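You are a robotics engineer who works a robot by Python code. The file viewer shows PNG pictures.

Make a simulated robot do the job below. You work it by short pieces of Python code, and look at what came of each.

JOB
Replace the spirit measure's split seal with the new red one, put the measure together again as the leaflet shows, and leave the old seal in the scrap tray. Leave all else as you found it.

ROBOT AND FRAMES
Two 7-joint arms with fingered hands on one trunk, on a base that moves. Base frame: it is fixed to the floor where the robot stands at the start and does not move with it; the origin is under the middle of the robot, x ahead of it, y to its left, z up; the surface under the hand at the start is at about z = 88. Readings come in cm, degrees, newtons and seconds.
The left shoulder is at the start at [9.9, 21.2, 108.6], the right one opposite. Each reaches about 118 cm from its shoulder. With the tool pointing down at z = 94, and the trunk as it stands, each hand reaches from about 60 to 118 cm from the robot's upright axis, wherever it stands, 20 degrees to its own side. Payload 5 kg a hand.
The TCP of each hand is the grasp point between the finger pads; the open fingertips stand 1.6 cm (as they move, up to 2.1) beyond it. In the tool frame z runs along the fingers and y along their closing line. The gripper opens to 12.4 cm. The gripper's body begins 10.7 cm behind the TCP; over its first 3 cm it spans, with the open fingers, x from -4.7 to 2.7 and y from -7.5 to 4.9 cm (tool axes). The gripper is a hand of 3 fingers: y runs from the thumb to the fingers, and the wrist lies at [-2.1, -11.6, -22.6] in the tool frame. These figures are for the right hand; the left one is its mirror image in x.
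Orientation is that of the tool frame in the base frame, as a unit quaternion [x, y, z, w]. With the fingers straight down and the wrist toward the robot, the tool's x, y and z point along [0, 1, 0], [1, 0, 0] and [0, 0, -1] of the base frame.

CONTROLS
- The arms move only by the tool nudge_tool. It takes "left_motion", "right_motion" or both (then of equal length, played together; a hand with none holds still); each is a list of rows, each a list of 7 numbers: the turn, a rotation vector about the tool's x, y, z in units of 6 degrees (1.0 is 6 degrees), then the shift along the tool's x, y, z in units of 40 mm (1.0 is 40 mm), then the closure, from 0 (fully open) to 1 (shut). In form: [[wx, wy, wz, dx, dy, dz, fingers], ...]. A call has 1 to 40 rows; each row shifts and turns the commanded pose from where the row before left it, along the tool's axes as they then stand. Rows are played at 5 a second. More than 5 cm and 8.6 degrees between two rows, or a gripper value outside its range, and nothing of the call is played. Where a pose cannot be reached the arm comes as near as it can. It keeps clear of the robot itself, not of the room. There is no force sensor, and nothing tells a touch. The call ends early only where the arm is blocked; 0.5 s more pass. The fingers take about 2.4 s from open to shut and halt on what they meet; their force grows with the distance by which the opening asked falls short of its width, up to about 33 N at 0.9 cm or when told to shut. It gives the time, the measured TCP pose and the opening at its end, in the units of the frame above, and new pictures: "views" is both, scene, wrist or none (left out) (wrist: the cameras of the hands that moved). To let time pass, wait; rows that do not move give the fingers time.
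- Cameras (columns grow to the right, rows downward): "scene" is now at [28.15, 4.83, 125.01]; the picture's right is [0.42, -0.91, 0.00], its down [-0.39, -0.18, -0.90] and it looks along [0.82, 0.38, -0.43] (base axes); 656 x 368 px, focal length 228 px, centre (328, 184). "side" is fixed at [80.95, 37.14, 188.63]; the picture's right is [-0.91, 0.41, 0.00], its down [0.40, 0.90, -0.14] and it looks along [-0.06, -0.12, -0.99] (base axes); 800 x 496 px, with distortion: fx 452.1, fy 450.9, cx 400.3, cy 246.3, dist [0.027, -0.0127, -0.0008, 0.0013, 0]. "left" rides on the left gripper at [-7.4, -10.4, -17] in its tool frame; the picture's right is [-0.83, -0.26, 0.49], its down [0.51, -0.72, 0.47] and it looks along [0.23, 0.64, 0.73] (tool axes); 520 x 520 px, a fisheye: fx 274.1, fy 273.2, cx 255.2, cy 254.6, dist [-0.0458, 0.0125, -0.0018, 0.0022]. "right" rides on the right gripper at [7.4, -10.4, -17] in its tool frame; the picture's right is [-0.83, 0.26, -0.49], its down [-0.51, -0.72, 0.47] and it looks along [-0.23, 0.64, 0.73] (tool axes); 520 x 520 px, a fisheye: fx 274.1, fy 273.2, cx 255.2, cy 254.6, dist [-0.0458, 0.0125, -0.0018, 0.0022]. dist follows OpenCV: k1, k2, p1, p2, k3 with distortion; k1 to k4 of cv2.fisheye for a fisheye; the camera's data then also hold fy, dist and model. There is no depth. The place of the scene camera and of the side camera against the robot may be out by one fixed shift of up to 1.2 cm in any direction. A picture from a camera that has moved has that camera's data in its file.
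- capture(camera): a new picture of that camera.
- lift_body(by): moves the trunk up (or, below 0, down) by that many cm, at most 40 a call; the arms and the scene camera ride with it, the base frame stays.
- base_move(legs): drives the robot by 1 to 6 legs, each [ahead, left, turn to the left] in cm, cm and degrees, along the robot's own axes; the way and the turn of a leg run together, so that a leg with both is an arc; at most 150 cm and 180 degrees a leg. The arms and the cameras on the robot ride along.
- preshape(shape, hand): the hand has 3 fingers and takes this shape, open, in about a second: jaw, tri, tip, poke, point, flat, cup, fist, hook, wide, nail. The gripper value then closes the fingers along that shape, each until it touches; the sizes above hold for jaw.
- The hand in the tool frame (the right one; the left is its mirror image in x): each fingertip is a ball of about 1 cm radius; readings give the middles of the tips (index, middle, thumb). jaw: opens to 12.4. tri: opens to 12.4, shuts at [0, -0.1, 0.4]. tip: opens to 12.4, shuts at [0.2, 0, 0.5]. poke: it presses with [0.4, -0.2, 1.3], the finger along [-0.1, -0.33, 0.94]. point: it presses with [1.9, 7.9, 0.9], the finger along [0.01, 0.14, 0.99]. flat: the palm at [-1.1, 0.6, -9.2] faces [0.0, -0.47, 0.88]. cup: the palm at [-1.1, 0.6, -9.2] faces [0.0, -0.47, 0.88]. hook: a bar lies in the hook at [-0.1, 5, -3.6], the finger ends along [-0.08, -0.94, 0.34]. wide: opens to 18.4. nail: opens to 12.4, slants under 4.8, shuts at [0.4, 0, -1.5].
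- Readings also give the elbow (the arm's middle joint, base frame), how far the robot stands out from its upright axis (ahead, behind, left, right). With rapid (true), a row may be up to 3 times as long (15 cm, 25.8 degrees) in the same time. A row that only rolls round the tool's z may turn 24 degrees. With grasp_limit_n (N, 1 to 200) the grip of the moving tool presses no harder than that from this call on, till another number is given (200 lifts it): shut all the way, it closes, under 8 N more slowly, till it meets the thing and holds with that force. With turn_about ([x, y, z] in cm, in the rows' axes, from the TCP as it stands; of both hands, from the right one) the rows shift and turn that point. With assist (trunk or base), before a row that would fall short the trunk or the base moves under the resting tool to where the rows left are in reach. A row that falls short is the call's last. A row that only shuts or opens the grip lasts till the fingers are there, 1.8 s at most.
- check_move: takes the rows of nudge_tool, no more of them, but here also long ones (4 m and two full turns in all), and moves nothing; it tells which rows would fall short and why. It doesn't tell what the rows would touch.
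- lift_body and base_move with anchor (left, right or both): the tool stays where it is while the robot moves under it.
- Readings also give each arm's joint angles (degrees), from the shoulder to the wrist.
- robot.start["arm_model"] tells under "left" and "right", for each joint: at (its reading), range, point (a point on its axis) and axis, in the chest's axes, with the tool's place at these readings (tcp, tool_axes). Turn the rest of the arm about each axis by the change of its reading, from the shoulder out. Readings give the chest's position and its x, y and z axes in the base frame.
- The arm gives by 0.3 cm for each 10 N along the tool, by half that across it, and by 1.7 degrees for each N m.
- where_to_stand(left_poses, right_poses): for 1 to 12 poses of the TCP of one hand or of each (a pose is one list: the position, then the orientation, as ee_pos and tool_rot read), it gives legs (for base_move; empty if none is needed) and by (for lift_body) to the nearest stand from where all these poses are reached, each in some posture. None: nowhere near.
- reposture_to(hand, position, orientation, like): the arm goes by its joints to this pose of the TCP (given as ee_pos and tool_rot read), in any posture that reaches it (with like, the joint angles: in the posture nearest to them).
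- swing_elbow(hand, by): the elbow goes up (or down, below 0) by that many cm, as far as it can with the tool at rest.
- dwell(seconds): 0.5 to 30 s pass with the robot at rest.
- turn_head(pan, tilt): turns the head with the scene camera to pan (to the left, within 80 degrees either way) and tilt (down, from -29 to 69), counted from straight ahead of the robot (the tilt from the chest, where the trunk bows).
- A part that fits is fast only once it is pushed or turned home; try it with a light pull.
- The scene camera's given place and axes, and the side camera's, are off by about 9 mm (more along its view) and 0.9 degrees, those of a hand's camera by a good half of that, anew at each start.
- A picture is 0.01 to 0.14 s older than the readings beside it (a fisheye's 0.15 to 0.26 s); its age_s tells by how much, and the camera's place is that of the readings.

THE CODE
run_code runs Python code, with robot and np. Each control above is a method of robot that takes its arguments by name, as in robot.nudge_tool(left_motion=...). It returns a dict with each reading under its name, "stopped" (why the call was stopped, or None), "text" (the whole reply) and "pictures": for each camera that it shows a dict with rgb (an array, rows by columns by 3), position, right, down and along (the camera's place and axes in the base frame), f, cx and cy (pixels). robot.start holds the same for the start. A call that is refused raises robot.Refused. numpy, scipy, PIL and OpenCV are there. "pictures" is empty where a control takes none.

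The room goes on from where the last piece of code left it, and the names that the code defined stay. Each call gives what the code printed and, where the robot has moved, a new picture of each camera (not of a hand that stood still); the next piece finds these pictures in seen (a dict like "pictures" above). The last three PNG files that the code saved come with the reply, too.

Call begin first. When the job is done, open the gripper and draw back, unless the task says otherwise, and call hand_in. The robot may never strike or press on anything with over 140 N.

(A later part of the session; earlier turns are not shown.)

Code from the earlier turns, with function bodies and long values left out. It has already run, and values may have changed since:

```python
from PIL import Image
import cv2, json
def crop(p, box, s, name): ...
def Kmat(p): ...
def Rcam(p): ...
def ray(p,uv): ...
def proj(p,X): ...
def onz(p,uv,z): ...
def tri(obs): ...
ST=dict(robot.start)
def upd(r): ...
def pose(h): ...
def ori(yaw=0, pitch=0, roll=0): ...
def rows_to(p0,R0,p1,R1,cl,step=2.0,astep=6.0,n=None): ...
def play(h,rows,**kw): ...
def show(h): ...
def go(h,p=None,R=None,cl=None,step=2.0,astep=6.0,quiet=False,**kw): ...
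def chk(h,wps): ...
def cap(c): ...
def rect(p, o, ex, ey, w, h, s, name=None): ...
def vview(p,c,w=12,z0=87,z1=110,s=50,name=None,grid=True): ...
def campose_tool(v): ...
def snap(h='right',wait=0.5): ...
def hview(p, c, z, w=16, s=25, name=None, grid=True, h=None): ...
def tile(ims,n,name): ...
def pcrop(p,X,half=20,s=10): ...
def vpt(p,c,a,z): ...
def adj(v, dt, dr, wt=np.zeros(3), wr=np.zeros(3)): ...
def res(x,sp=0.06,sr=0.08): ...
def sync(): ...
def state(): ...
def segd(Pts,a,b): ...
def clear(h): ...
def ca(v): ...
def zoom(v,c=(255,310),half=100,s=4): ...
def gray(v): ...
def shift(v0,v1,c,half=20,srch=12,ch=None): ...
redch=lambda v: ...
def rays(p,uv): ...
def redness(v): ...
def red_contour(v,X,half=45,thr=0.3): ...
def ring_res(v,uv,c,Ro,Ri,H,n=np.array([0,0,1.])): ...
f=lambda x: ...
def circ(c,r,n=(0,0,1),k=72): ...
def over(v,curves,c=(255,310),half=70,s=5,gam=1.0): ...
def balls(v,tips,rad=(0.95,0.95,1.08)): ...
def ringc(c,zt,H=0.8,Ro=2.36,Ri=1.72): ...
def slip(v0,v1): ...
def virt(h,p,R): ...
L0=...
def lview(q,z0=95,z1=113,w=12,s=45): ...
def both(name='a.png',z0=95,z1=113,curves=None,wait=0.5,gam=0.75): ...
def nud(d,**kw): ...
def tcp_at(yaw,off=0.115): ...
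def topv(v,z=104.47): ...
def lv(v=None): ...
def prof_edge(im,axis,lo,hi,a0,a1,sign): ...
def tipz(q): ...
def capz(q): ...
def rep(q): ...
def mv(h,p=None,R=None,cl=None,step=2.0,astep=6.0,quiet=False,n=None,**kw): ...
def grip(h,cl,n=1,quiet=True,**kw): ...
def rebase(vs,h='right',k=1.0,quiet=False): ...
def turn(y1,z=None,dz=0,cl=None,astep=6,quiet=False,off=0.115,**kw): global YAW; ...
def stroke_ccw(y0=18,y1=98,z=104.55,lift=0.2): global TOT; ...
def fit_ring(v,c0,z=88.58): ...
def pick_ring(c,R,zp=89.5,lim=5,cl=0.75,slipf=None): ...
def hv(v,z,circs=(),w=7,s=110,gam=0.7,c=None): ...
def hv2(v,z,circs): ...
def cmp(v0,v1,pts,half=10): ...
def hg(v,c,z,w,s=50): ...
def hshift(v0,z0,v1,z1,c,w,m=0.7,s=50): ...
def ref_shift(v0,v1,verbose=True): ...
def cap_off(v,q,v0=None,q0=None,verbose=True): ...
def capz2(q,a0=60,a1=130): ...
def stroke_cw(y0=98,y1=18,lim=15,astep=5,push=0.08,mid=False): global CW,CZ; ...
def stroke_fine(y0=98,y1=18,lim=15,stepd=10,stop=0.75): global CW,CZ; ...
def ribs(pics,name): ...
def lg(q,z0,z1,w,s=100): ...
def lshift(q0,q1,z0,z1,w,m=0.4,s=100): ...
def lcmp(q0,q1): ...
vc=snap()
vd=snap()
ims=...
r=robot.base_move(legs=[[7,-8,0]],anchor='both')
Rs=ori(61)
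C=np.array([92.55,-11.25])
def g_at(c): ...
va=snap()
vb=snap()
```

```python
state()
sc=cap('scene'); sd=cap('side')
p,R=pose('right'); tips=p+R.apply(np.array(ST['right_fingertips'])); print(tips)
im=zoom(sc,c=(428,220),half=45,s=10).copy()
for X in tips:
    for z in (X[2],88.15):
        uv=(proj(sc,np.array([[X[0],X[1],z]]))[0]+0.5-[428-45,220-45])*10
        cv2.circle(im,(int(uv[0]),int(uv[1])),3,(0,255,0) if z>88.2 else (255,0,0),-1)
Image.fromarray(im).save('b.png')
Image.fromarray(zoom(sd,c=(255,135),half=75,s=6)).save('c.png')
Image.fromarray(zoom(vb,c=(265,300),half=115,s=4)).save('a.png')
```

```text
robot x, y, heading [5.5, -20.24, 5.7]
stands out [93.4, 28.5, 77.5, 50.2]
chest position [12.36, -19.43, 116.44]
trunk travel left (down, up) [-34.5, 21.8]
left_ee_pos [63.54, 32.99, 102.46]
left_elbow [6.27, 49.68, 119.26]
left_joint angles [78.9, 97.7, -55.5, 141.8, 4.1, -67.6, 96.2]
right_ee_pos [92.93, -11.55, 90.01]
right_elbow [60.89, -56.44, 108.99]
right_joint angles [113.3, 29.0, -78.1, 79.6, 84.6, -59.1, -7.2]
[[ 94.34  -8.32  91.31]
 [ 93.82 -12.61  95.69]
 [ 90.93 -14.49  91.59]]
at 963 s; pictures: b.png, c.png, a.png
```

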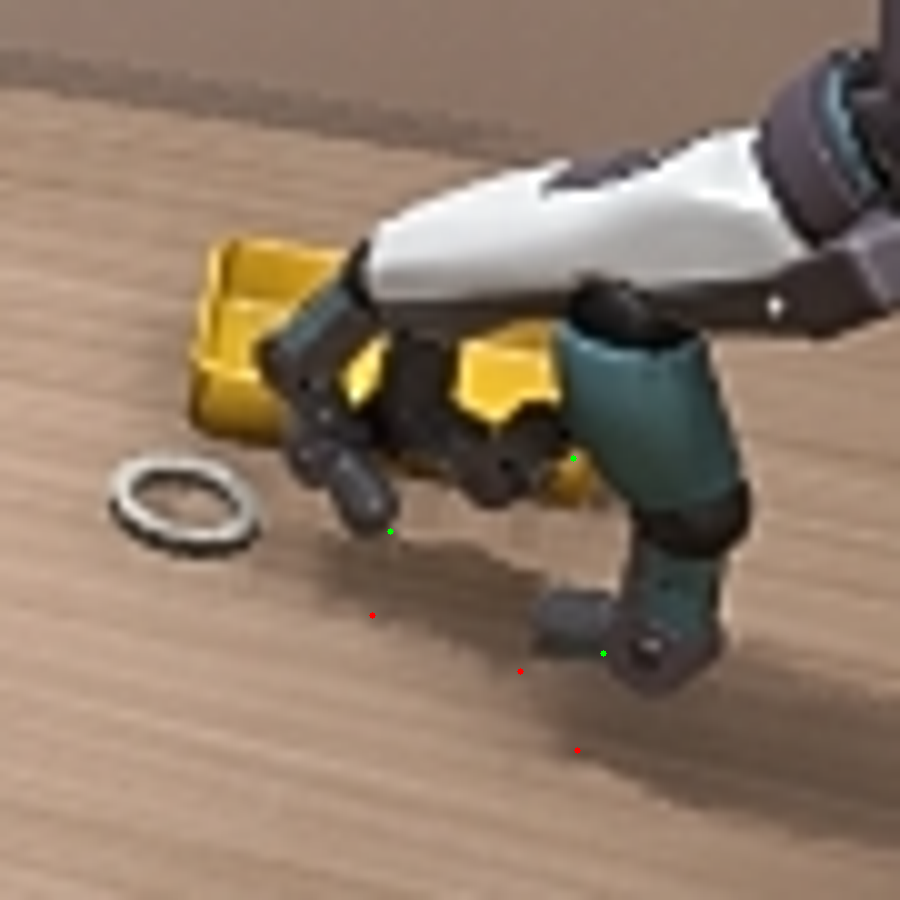

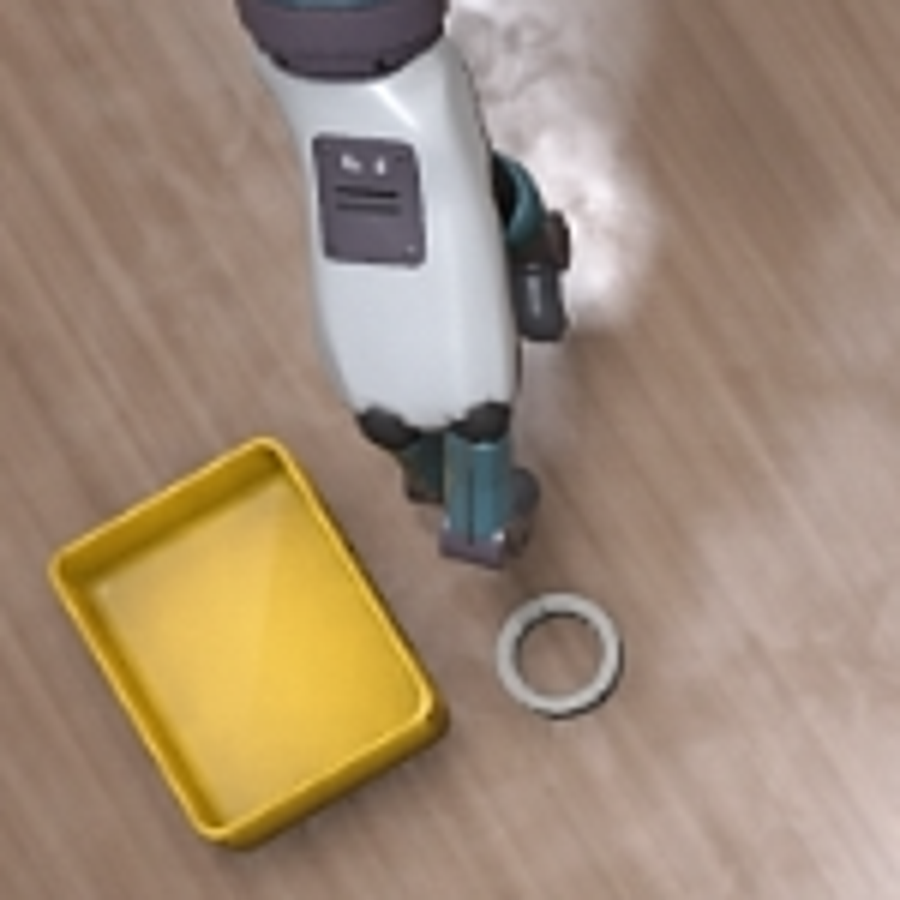

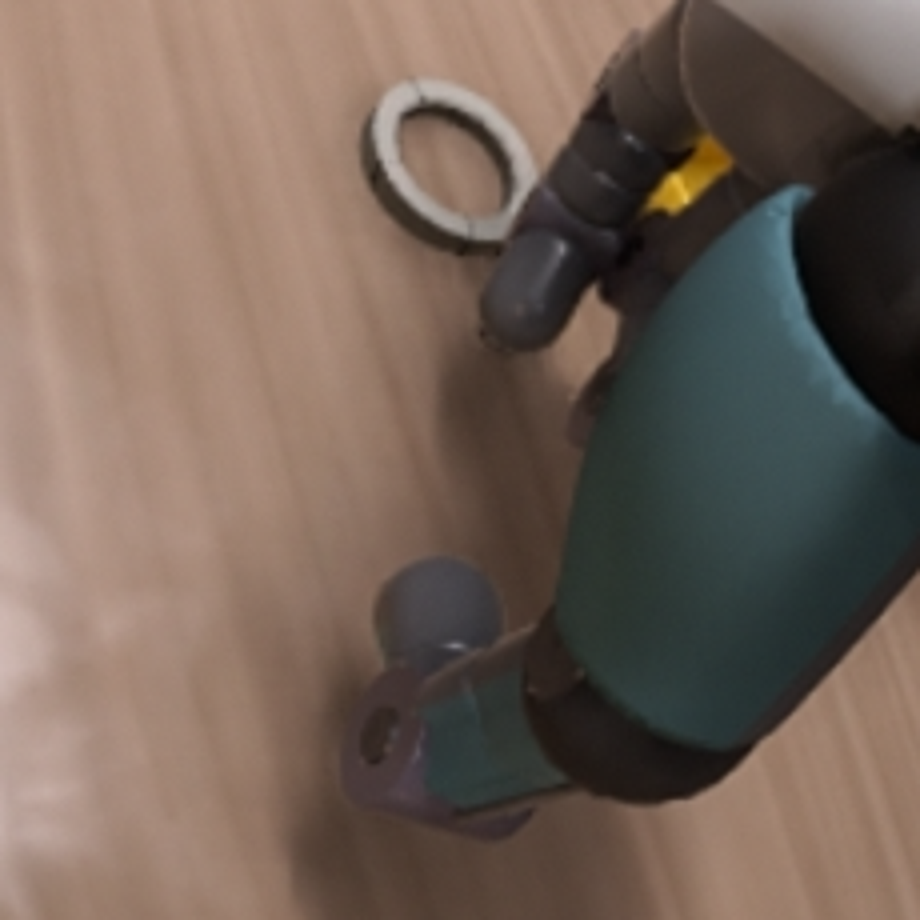

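```python
nud((0,0,7),step=1.0,quiet=True)
Rs=ori(88)
chk('right',[((95.5,-3.5,97),Rs),((95.5,-3.5,87.5),Rs),((95.5,-3.5,93),Rs),((106,-7.5,93),ori(61)),((106,-7.5,89),ori(61))])
mv('right',(96.5,-3.5,98),Rs,step=1.2,astep=4); va=snap(); rebase([va],k=0.7)
vb=snap(wait=2.0)
Image.fromarray(np.hstack([hview(ca(x),(96.5,-3.5),89.1,w=14,s=50) for x in (va,vb)])).save('b.png')
q=lv(); Image.fromarray(np.hstack([lview(x,90,109,w=8,s=45) for x in (lv(L0),q)])).save('c.png'); print(q['drift'])
```

```text
every row is in reach
right fingertips at the last pose, as now bent (base frame): [[107.5, -4.1, 90.4], [107.0, -8.4, 94.8], [104.2, -10.3, 90.6]]
r cmd [96.5 -3.5 98. ] err [-0.13  0.05 -0.12] ang [0.12 0.23 0.05] w 4.98 t 966.4
rebase [-0.09  0.04 -0.05] [ 0.01 -0.01 -0.01]
[ 1.11 -0.69  0.98]
at 969 s; pictures: scene, right, side, b.png, c.png
```

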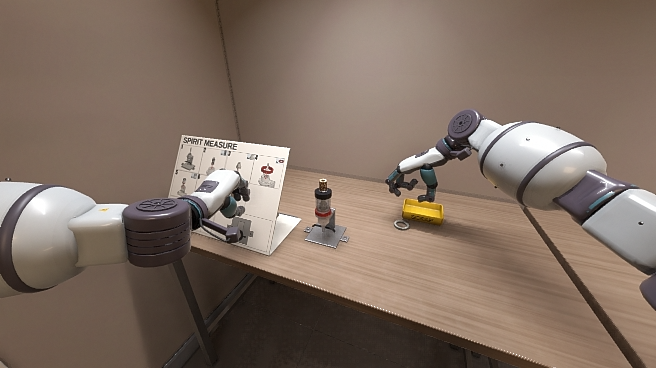

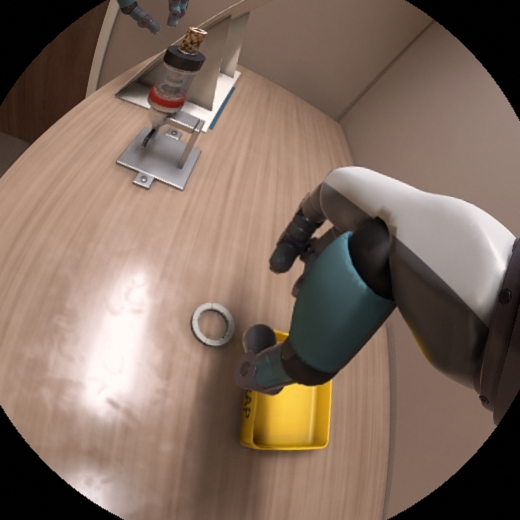

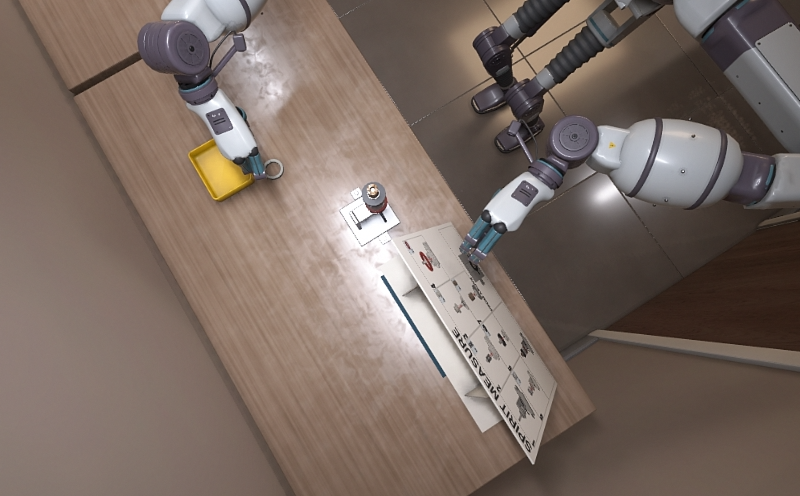

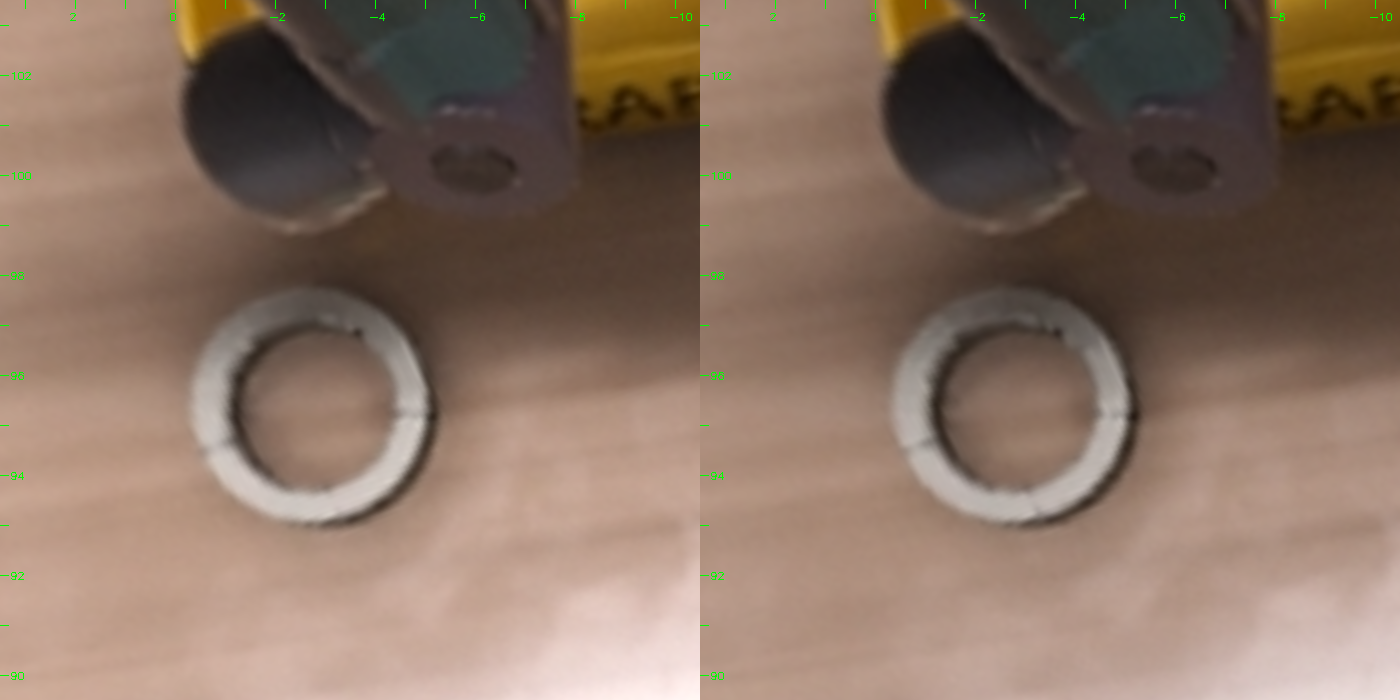

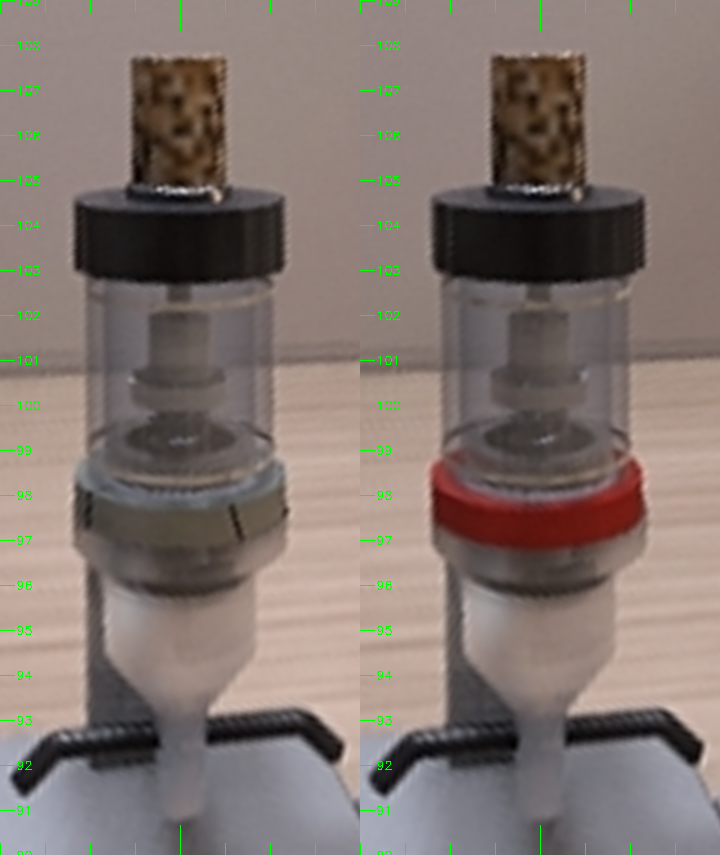

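```python
C=np.array([95.42,-2.68]); vs=[]
for z in (95,92.5,90.8,89.6):
    mv('right',(*g_at(C),z),Rs,step=0.5,quiet=True); v=snap(wait=0.5); vs.append(v)
    d,s=hshift(vb,89.1,v,89.1,C,4.0); print(z,0.5*(campose_tool(v)[0]+v['tp']),d,s)
    if s<0.45: print('seal not matched'); break
tile([hv(x,89.1,circs=(2.33,1.68),w=8,s=50,gam=0.8,c=C) for x in vs],4,'b.png')
p,R=campose_tool(v); tips=p+R.apply(np.array(ST['right_fingertips'])); print(tips, 'mid',(tips[0]+tips[2])/2)
Image.fromarray(over(ca(v),[(circ((*C,89.1),2.33),(0,255,0)),(np.array([[*t[:2],89.2] for t in tips[[0,2]]]),(255,0,0))],c=(265,300),half=70,s=6)).save('c.png')
```

```text
95 [95.93 -2.64 95.05] [-0.08 -0.02] 0.9095017910003662
92.5 [95.97 -2.63 92.49] [ 0.02 -0.1 ] 0.8384199738502502
90.8 [95.93 -2.66 90.84] [-0.12 -0.14] 0.8113394975662231
89.6 [95.9  -2.56 89.61] [-0.02 -0.  ] 0.7800549268722534
[[95.73  0.98 91.  ]
 [97.22 -3.11 95.36]
 [95.5  -6.07 91.24]] mid [95.61 -2.55 91.12]
at 976 s; pictures: scene, right, side, b.png, c.png
```

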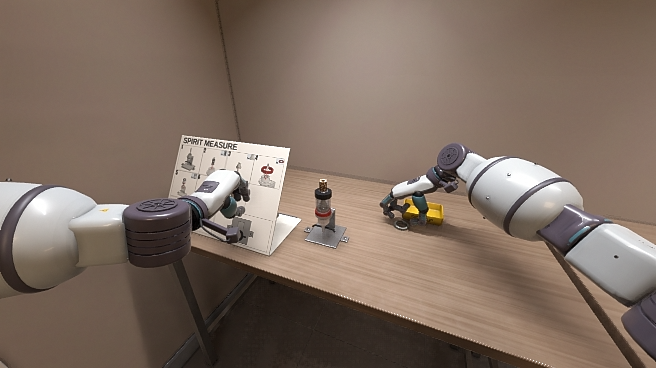

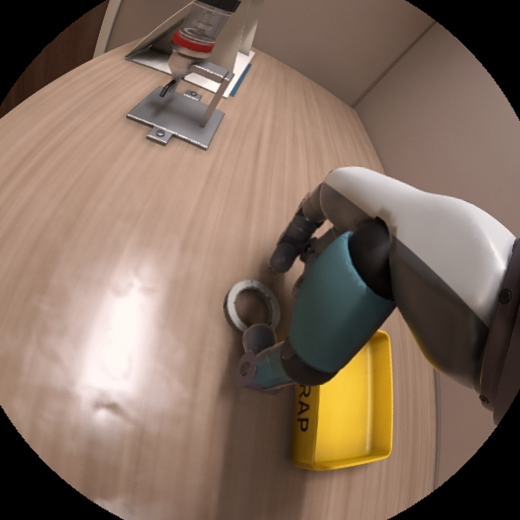

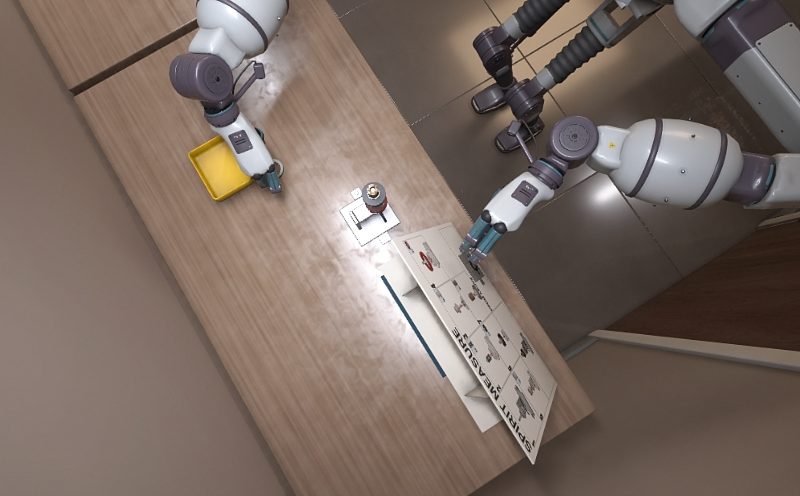

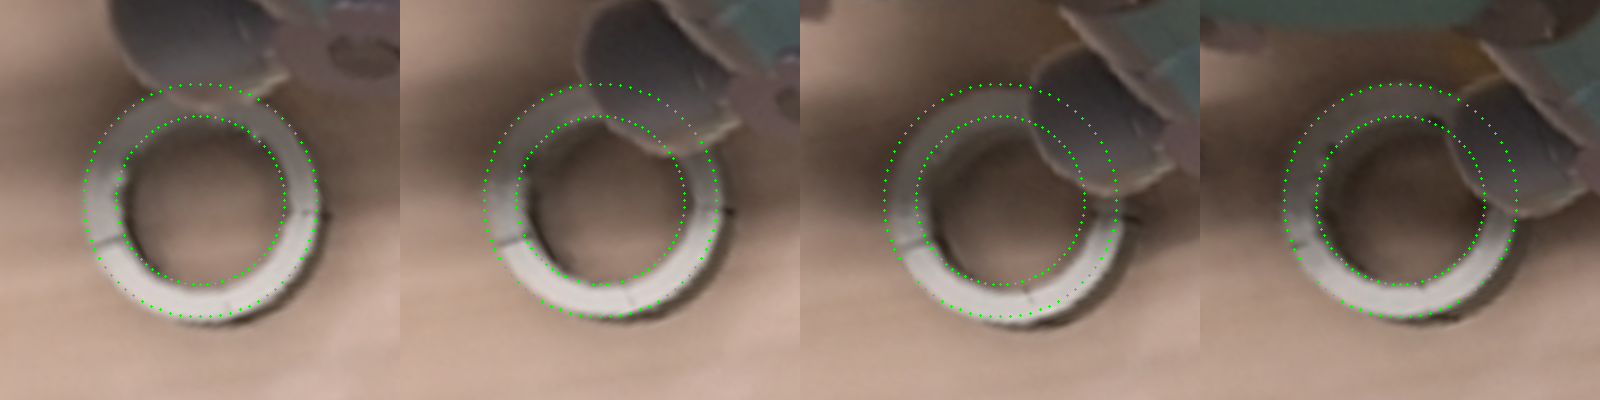

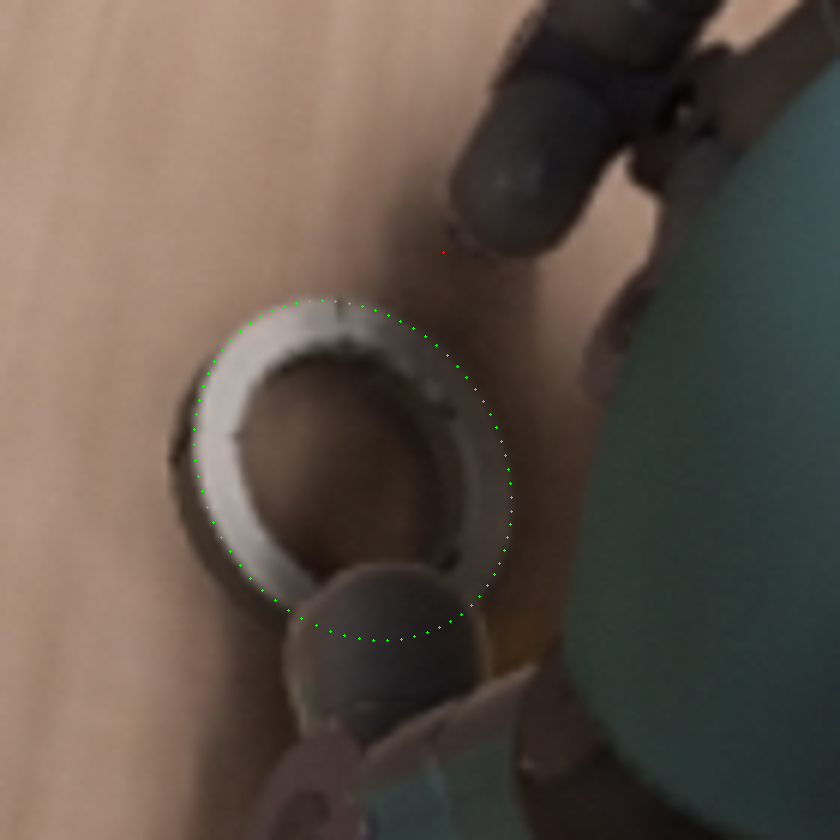

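```python
nud((-0.18,-0.12,-0.6),step=0.25,quiet=True); v=snap(); vs=[v]
p,R=campose_tool(v); tips=p+R.apply(np.array(ST['right_fingertips'])); print('mid',(tips[0]+tips[2])/2, v['tp'])
nud((0,0,-0.95),step=0.15); v=snap(); vs.append(v)
p,R=campose_tool(v); tips=p+R.apply(np.array(ST['right_fingertips'])); print('mid',(tips[0]+tips[2])/2, v['tp'],p,hshift(vb,89.1,v,89.1,C,4.0))
tile([over(ca(x),[(circ((*C,89.1),2.33),(0,255,0))],c=(265,300),half=60,s=6,gam=0.7) for x in vs],2,'c.png')
```

```text
mid [95.35 -2.85 90.46] [95.65 -2.86 88.87]
r cmd [95.62 -2.74 88.05] err [ 0.09 -0.07  0.04] ang [ 0.    0.11 -0.06] w 4.98 t 979.4
mid [95.37 -2.76 89.46] [95.7  -2.82 88.08] [95.7  -2.75 88.02] (array([-0.12, -0.12]), 0.675500750541687)
at 980 s; pictures: scene, right, side, c.png
```

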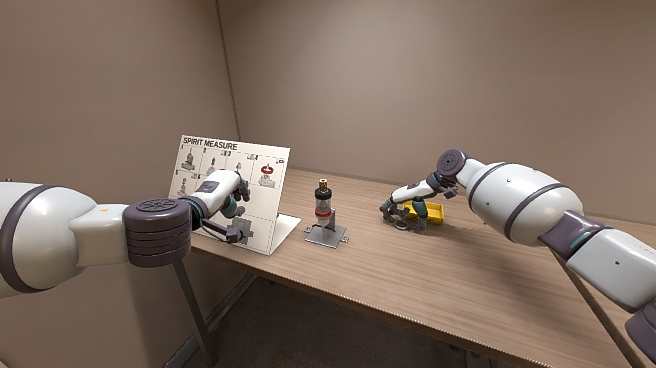

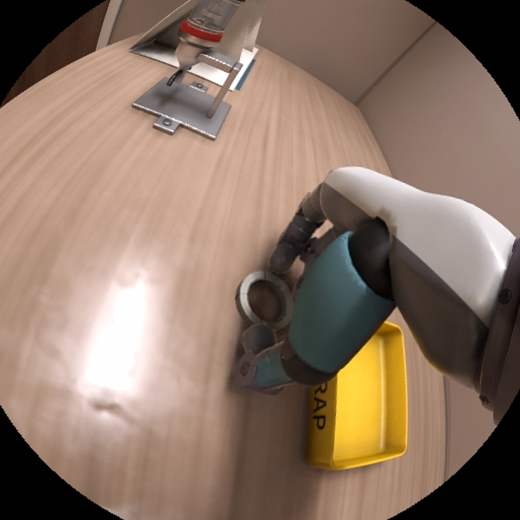

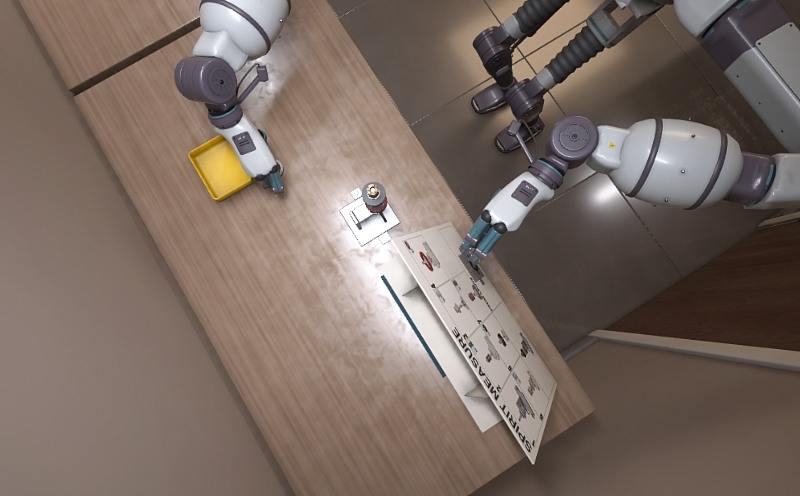

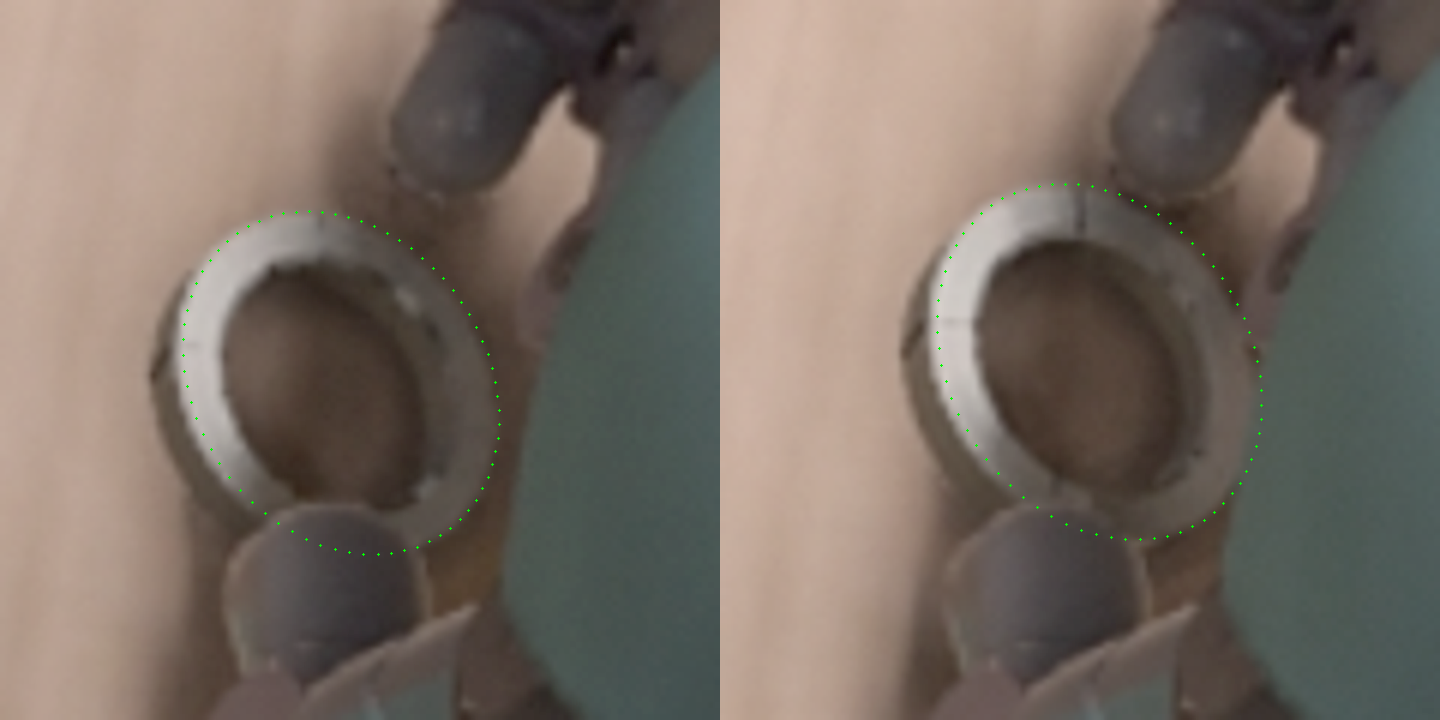

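```python
nud((0,0,-0.12),step=0.1,quiet=True)
grip('right',0.68,3,quiet=False,grasp_limit_n=5); grip('right',0.8,3,quiet=False)
a=snap(); print(campose_tool(a)[0],a['tp'])
gs=lambda a,b: shift(a,b,(246,295),(10,16),8)
nud((0,0,0.6),step=0.1,quiet=True); b=snap(wait=0); print(b['tp'],gs(a,b),ST['right_gripper_width'],ST['right_fingertips'])
vs=[a,b]
for i in range(3):
    c=snap(wait=3); vs.append(c); print(ST['clock'],gs(a,c),ST['right_gripper_width'],ST['right_fingertips'])
tile([over(x,[],c=(265,300),half=55,s=4,gam=0.7) for x in vs],3,'c.png')
```

```text
cl 0.68 w 3.94 [[0.37, 3.08, -1.52], [-1.29, -0.4, -6.49], [0.27, -3.11, -1.61]]
cl 0.8 w 3.92 [[0.37, 3.08, -1.52], [-1.33, -0.33, -6.81], [0.27, -3.11, -1.61]]
[95.65 -2.74 88.01] [95.63 -2.85 88.01]
[95.77 -2.89 88.43] [-0.23  0.    0.98] 3.9 [[0.37, 3.08, -1.52], [-1.33, -0.33, -6.81], [0.27, -3.11, -1.61]]
987.8 [-0.25  0.01  0.98] 3.9 [[0.37, 3.08, -1.52], [-1.33, -0.33, -6.81], [0.27, -3.11, -1.61]]
990.8 [-0.24 -0.01  0.98] 3.9 [[0.37, 3.08, -1.52], [-1.33, -0.33, -6.81], [0.27, -3.11, -1.61]]
993.8 [-0.23 -0.02  0.98] 3.9 [[0.37, 3.08, -1.52], [-1.33, -0.33, -6.81], [0.27, -3.11, -1.61]]
at 994 s; pictures: scene, right, side, c.png
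```

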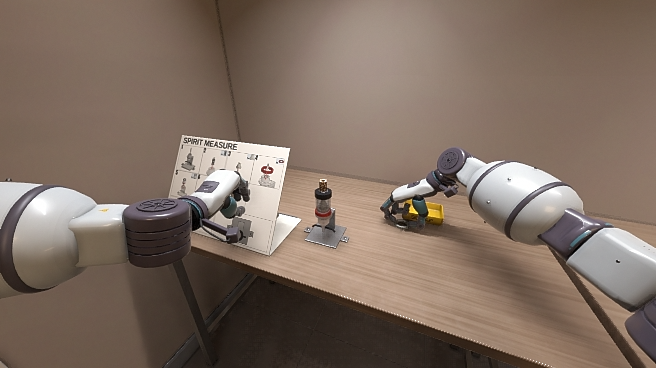

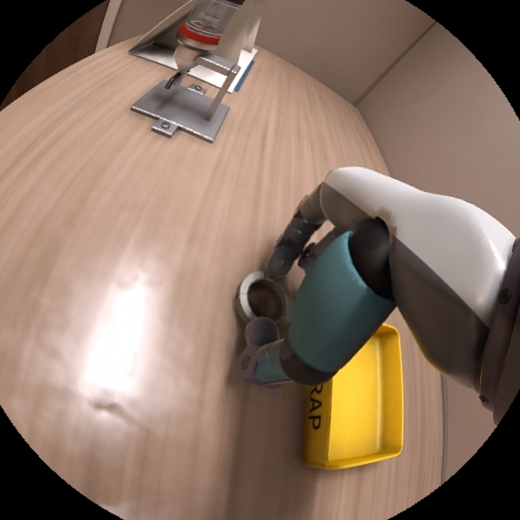

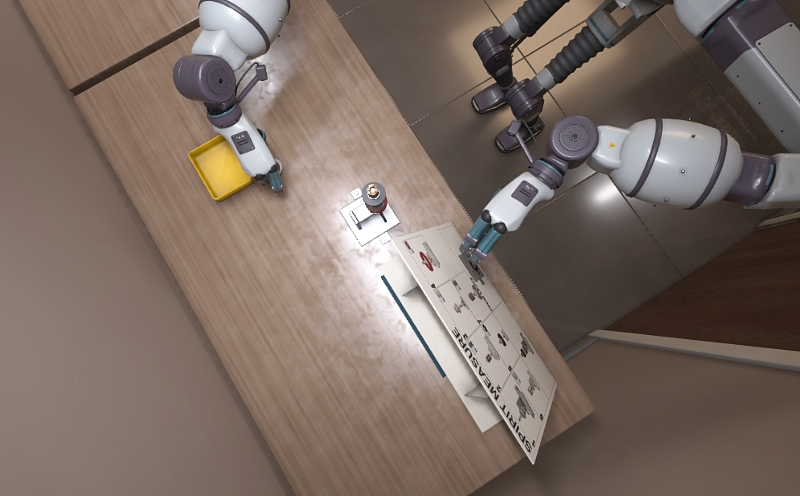

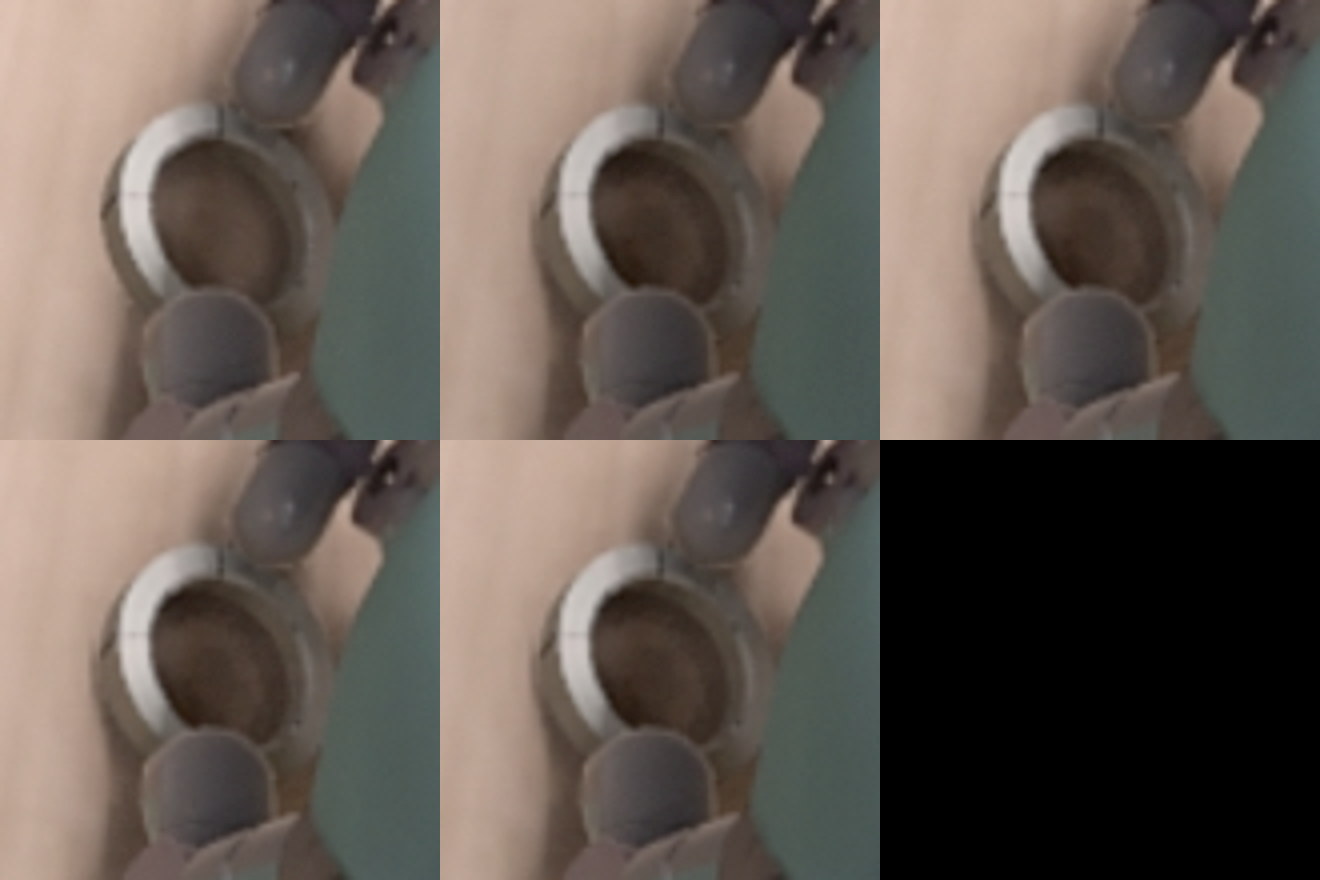

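```python
nud((0,0,4.3),step=0.6,quiet=True); b=snap(wait=0); print(gs(a,b),ST['right_gripper_width'])
Rs=ori(61); CT=np.array([106.0,-6.3])
mv('right',(*g_at(CT),92.8),Rs,step=0.8,astep=2.5); v=snap(); print(gs(a,v),ST['right_gripper_width'],campose_tool(v)[0],v['tp'])
Image.fromarray(hview(ca(v),(105.5,-7.3),91.2,w=20,h=18,s=40)).save('b.png')
Image.fromarray(zoom(cap('side'),c=(222,160),half=60,s=7)).save('c.png')
```

```text
[-0.29 -0.09  0.97] 3.9
r cmd [106.37  -6.42  92.8 ] err [0.19 0.12 0.01] ang [0.14 0.08 0.29] w 3.9 t 999.3
[ 0.21 -0.57  0.81] 3.9 [106.62  -6.41  92.84] [106.56  -6.3   92.84]
at 1000 s; pictures: scene, right, side, b.png, c.png
```

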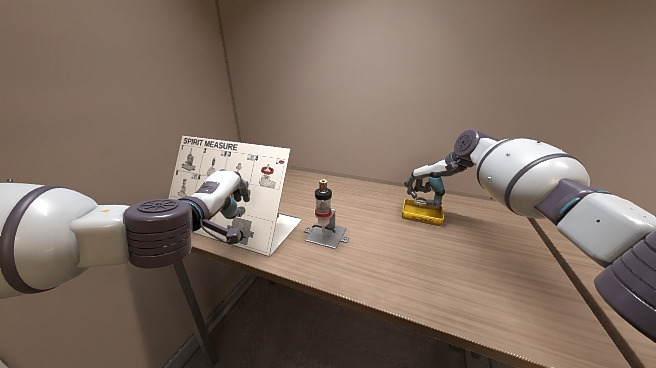

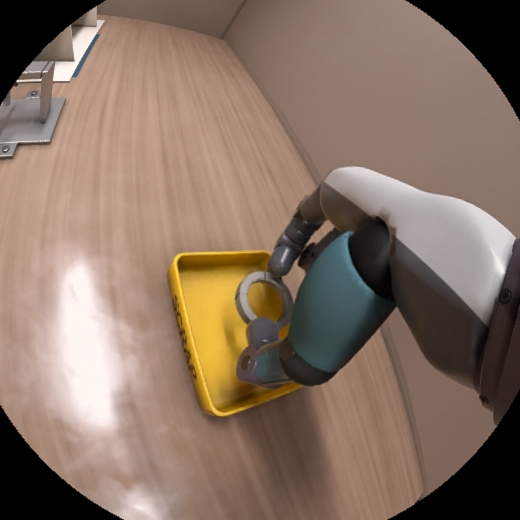

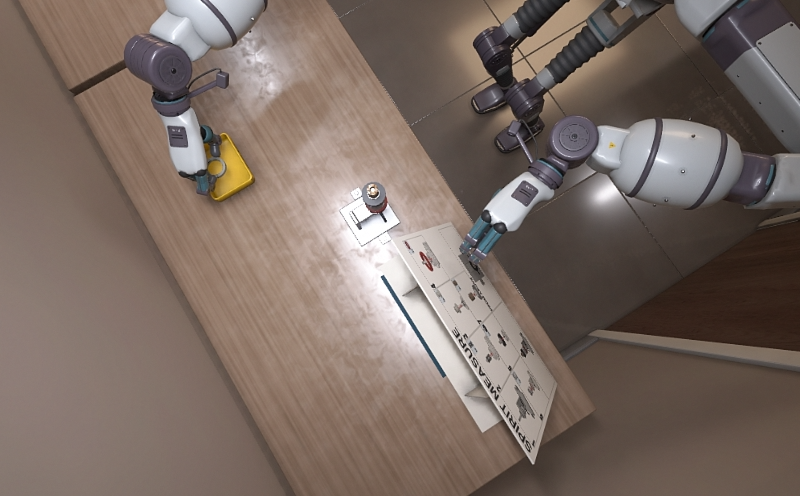

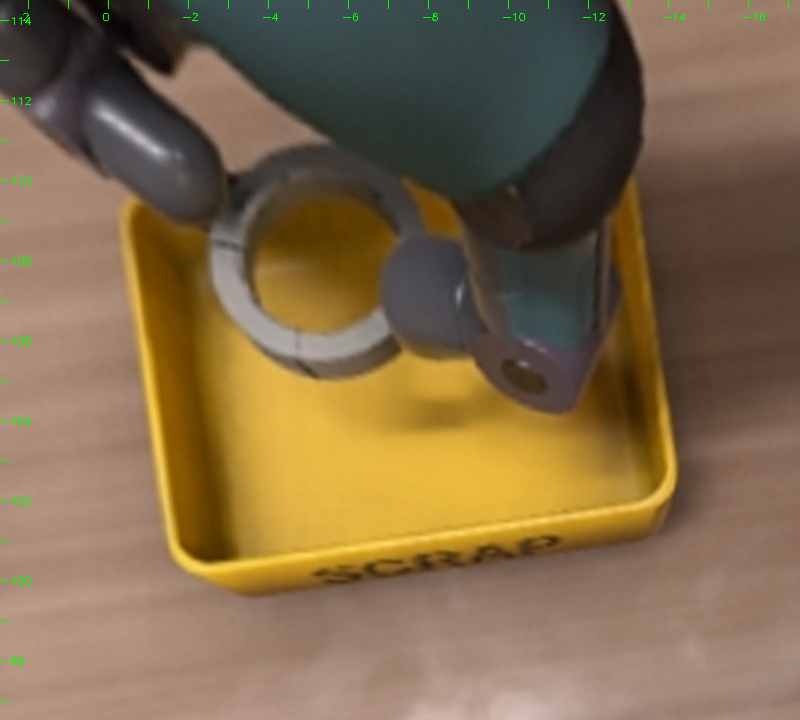

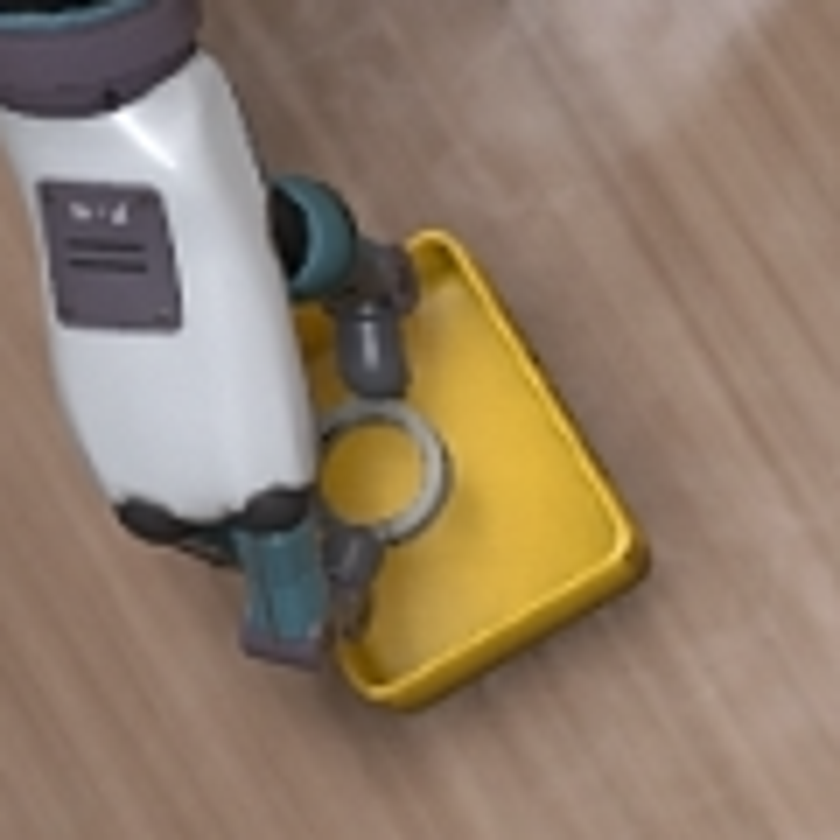

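```python
V_t=v
mv('right',(*(g_at(CT)+[0.25,0.15]),91.3),Rs,step=0.3,quiet=True); v1=snap(); print(campose_tool(v1)[0],v1['tp'])
nud((0,0,-0.7),step=0.15); v2=snap(); print(campose_tool(v2)[0],v2['tp'],gs(a,v2),ST['right_gripper_width'])
print('tray shift',hshift(V_t,91.2,v2,91.2,(101,-2.2),3.0),hshift(V_t,91.2,v2,91.2,(101.5,-7),3.0))
Image.fromarray(np.hstack([hview(ca(x),(105.5,-7.3),91.2,w=20,h=18,s=38) for x in (v1,v2)])).save('b.png')
Image.fromarray(np.hstack([zoom(cap('side'),c=(222,160),half=50,s=7),zoom(cap('scene'),c=(424,200),half=35,s=10)])).save('c.png')
```

```text
[106.62  -6.15  91.38] [106.67  -6.11  91.27]
r cmd [106.62  -6.27  90.6 ] err [-0.04 -0.08 -0.05] ang [0.   0.   0.29] w 3.9 t 1003.1
[106.69  -6.32  90.53] [106.58  -6.34  90.54] [ 0.14 -0.62  0.81] 3.9
tray shift (array([-0.08, -0.1 ]), 0.9865588545799255) (array([-0.1 , -0.08]), 0.9809935092926025)
at 1004 s; pictures: scene, right, side, b.png, c.png
```

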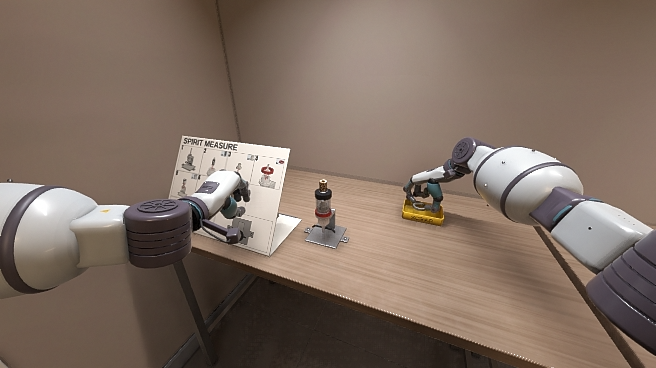

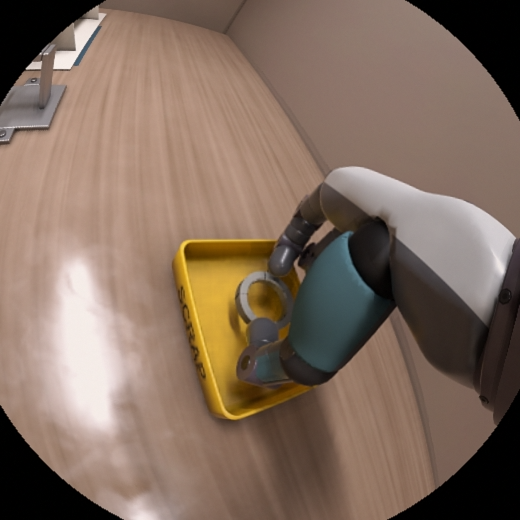

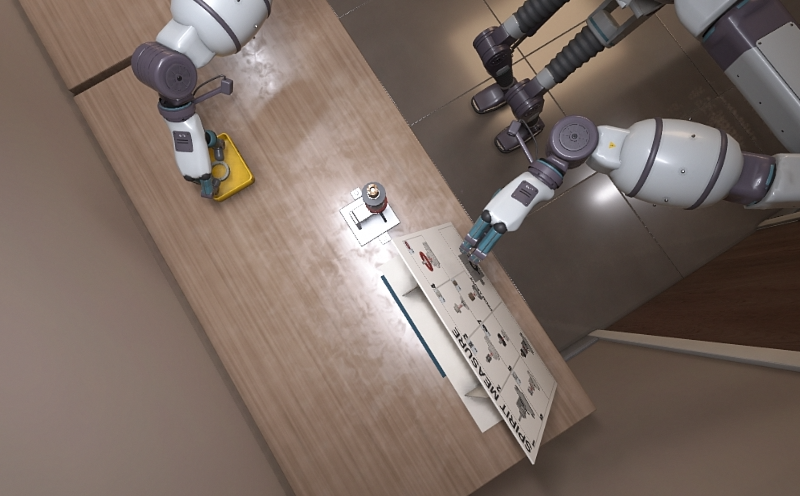

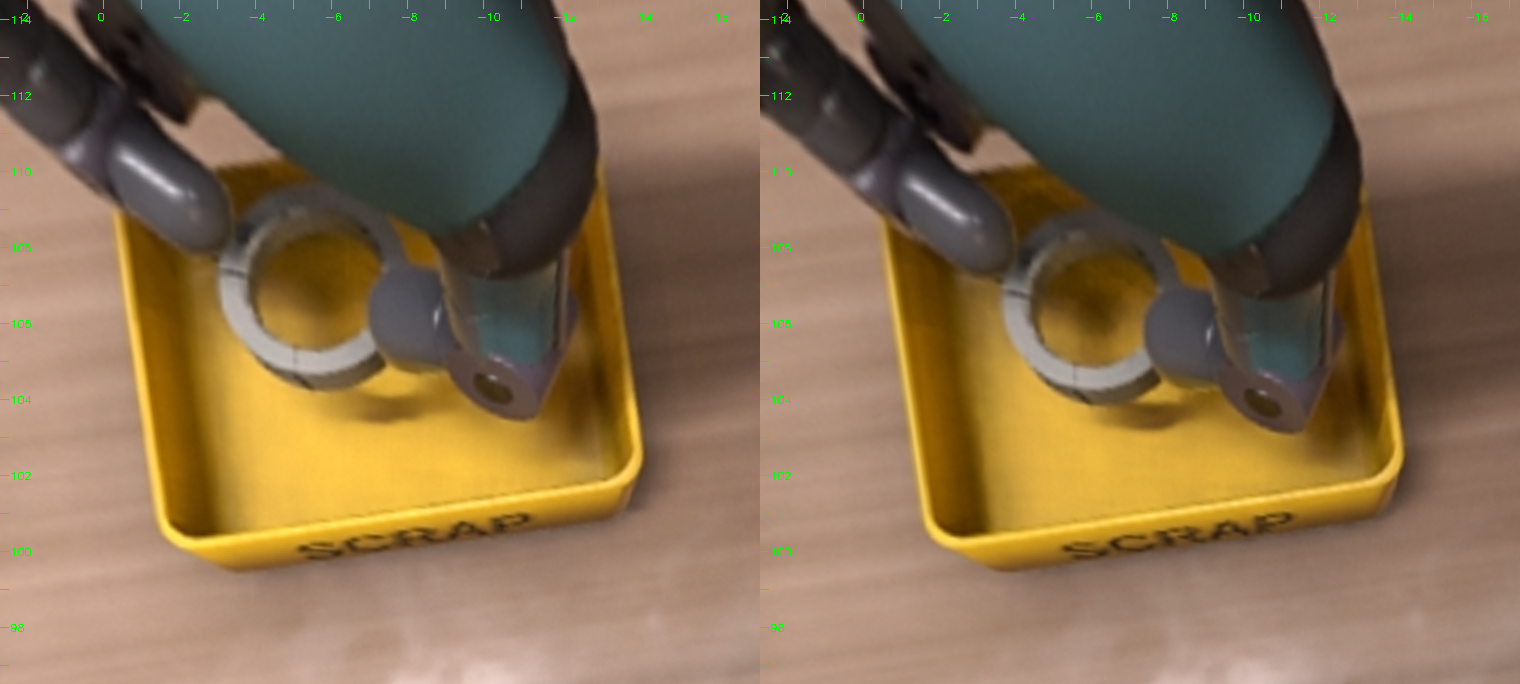

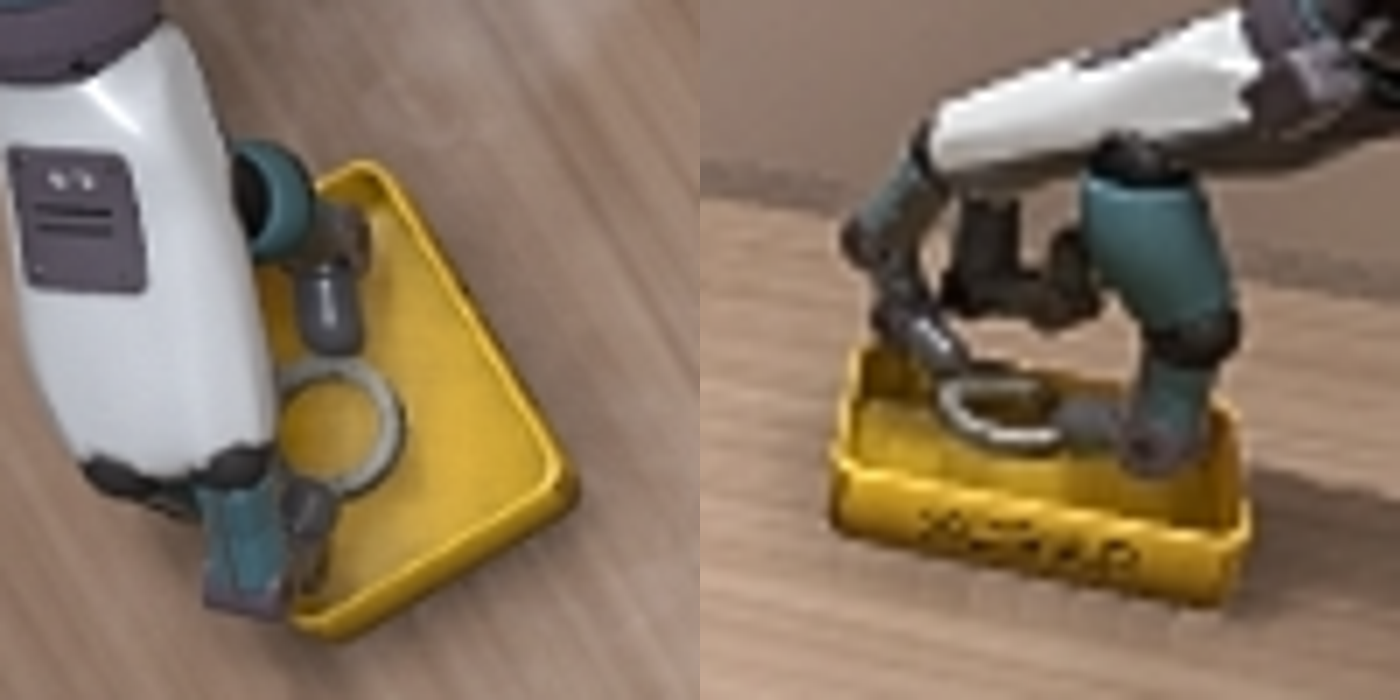

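```python
nud((0,0,-0.3),step=0.1); v3=snap(); print(campose_tool(v3)[0],'tray',hshift(V_t,91.2,v3,91.2,(101,-2.2),3.0))
grip('right',0.61,3,quiet=False); v4=snap(wait=1.0)
nud((0,0,5),step=0.5,quiet=True); nud((0,0,5),step=1.2); v5=snap()
print('tray',hshift(V_t,91.2,v5,91.2,(101,-2.2),3.0))
Image.fromarray(np.hstack([hview(ca(x),(105.5,-7.3),89.3,w=20,h=18,s=36) for x in (v4,v5)])).save('b.png')
```

```text
r cmd [106.62  -6.27  90.3 ] err [-0.02  0.09 -0.07] ang [0.   0.   0.29] w 3.9 t 1004.5
[106.73  -6.08  90.33] tray (array([0.06, 0.1 ]), 0.9752264022827148)
cl 0.61 w 4.81 [[0.34, 3.42, -1.45], [-1.35, -0.44, -5.74], [0.24, -3.56, -1.6]]
r cmd [106.62  -6.27 100.3 ] err [ 0.08 -0.1  -0.06] ang [ 0.22 -0.06  0.51] w 4.81 t 1011.5
tray (array([0.04, 0.06]), 0.9152873754501343)
at 1012 s; pictures: scene, right, side, b.png
```

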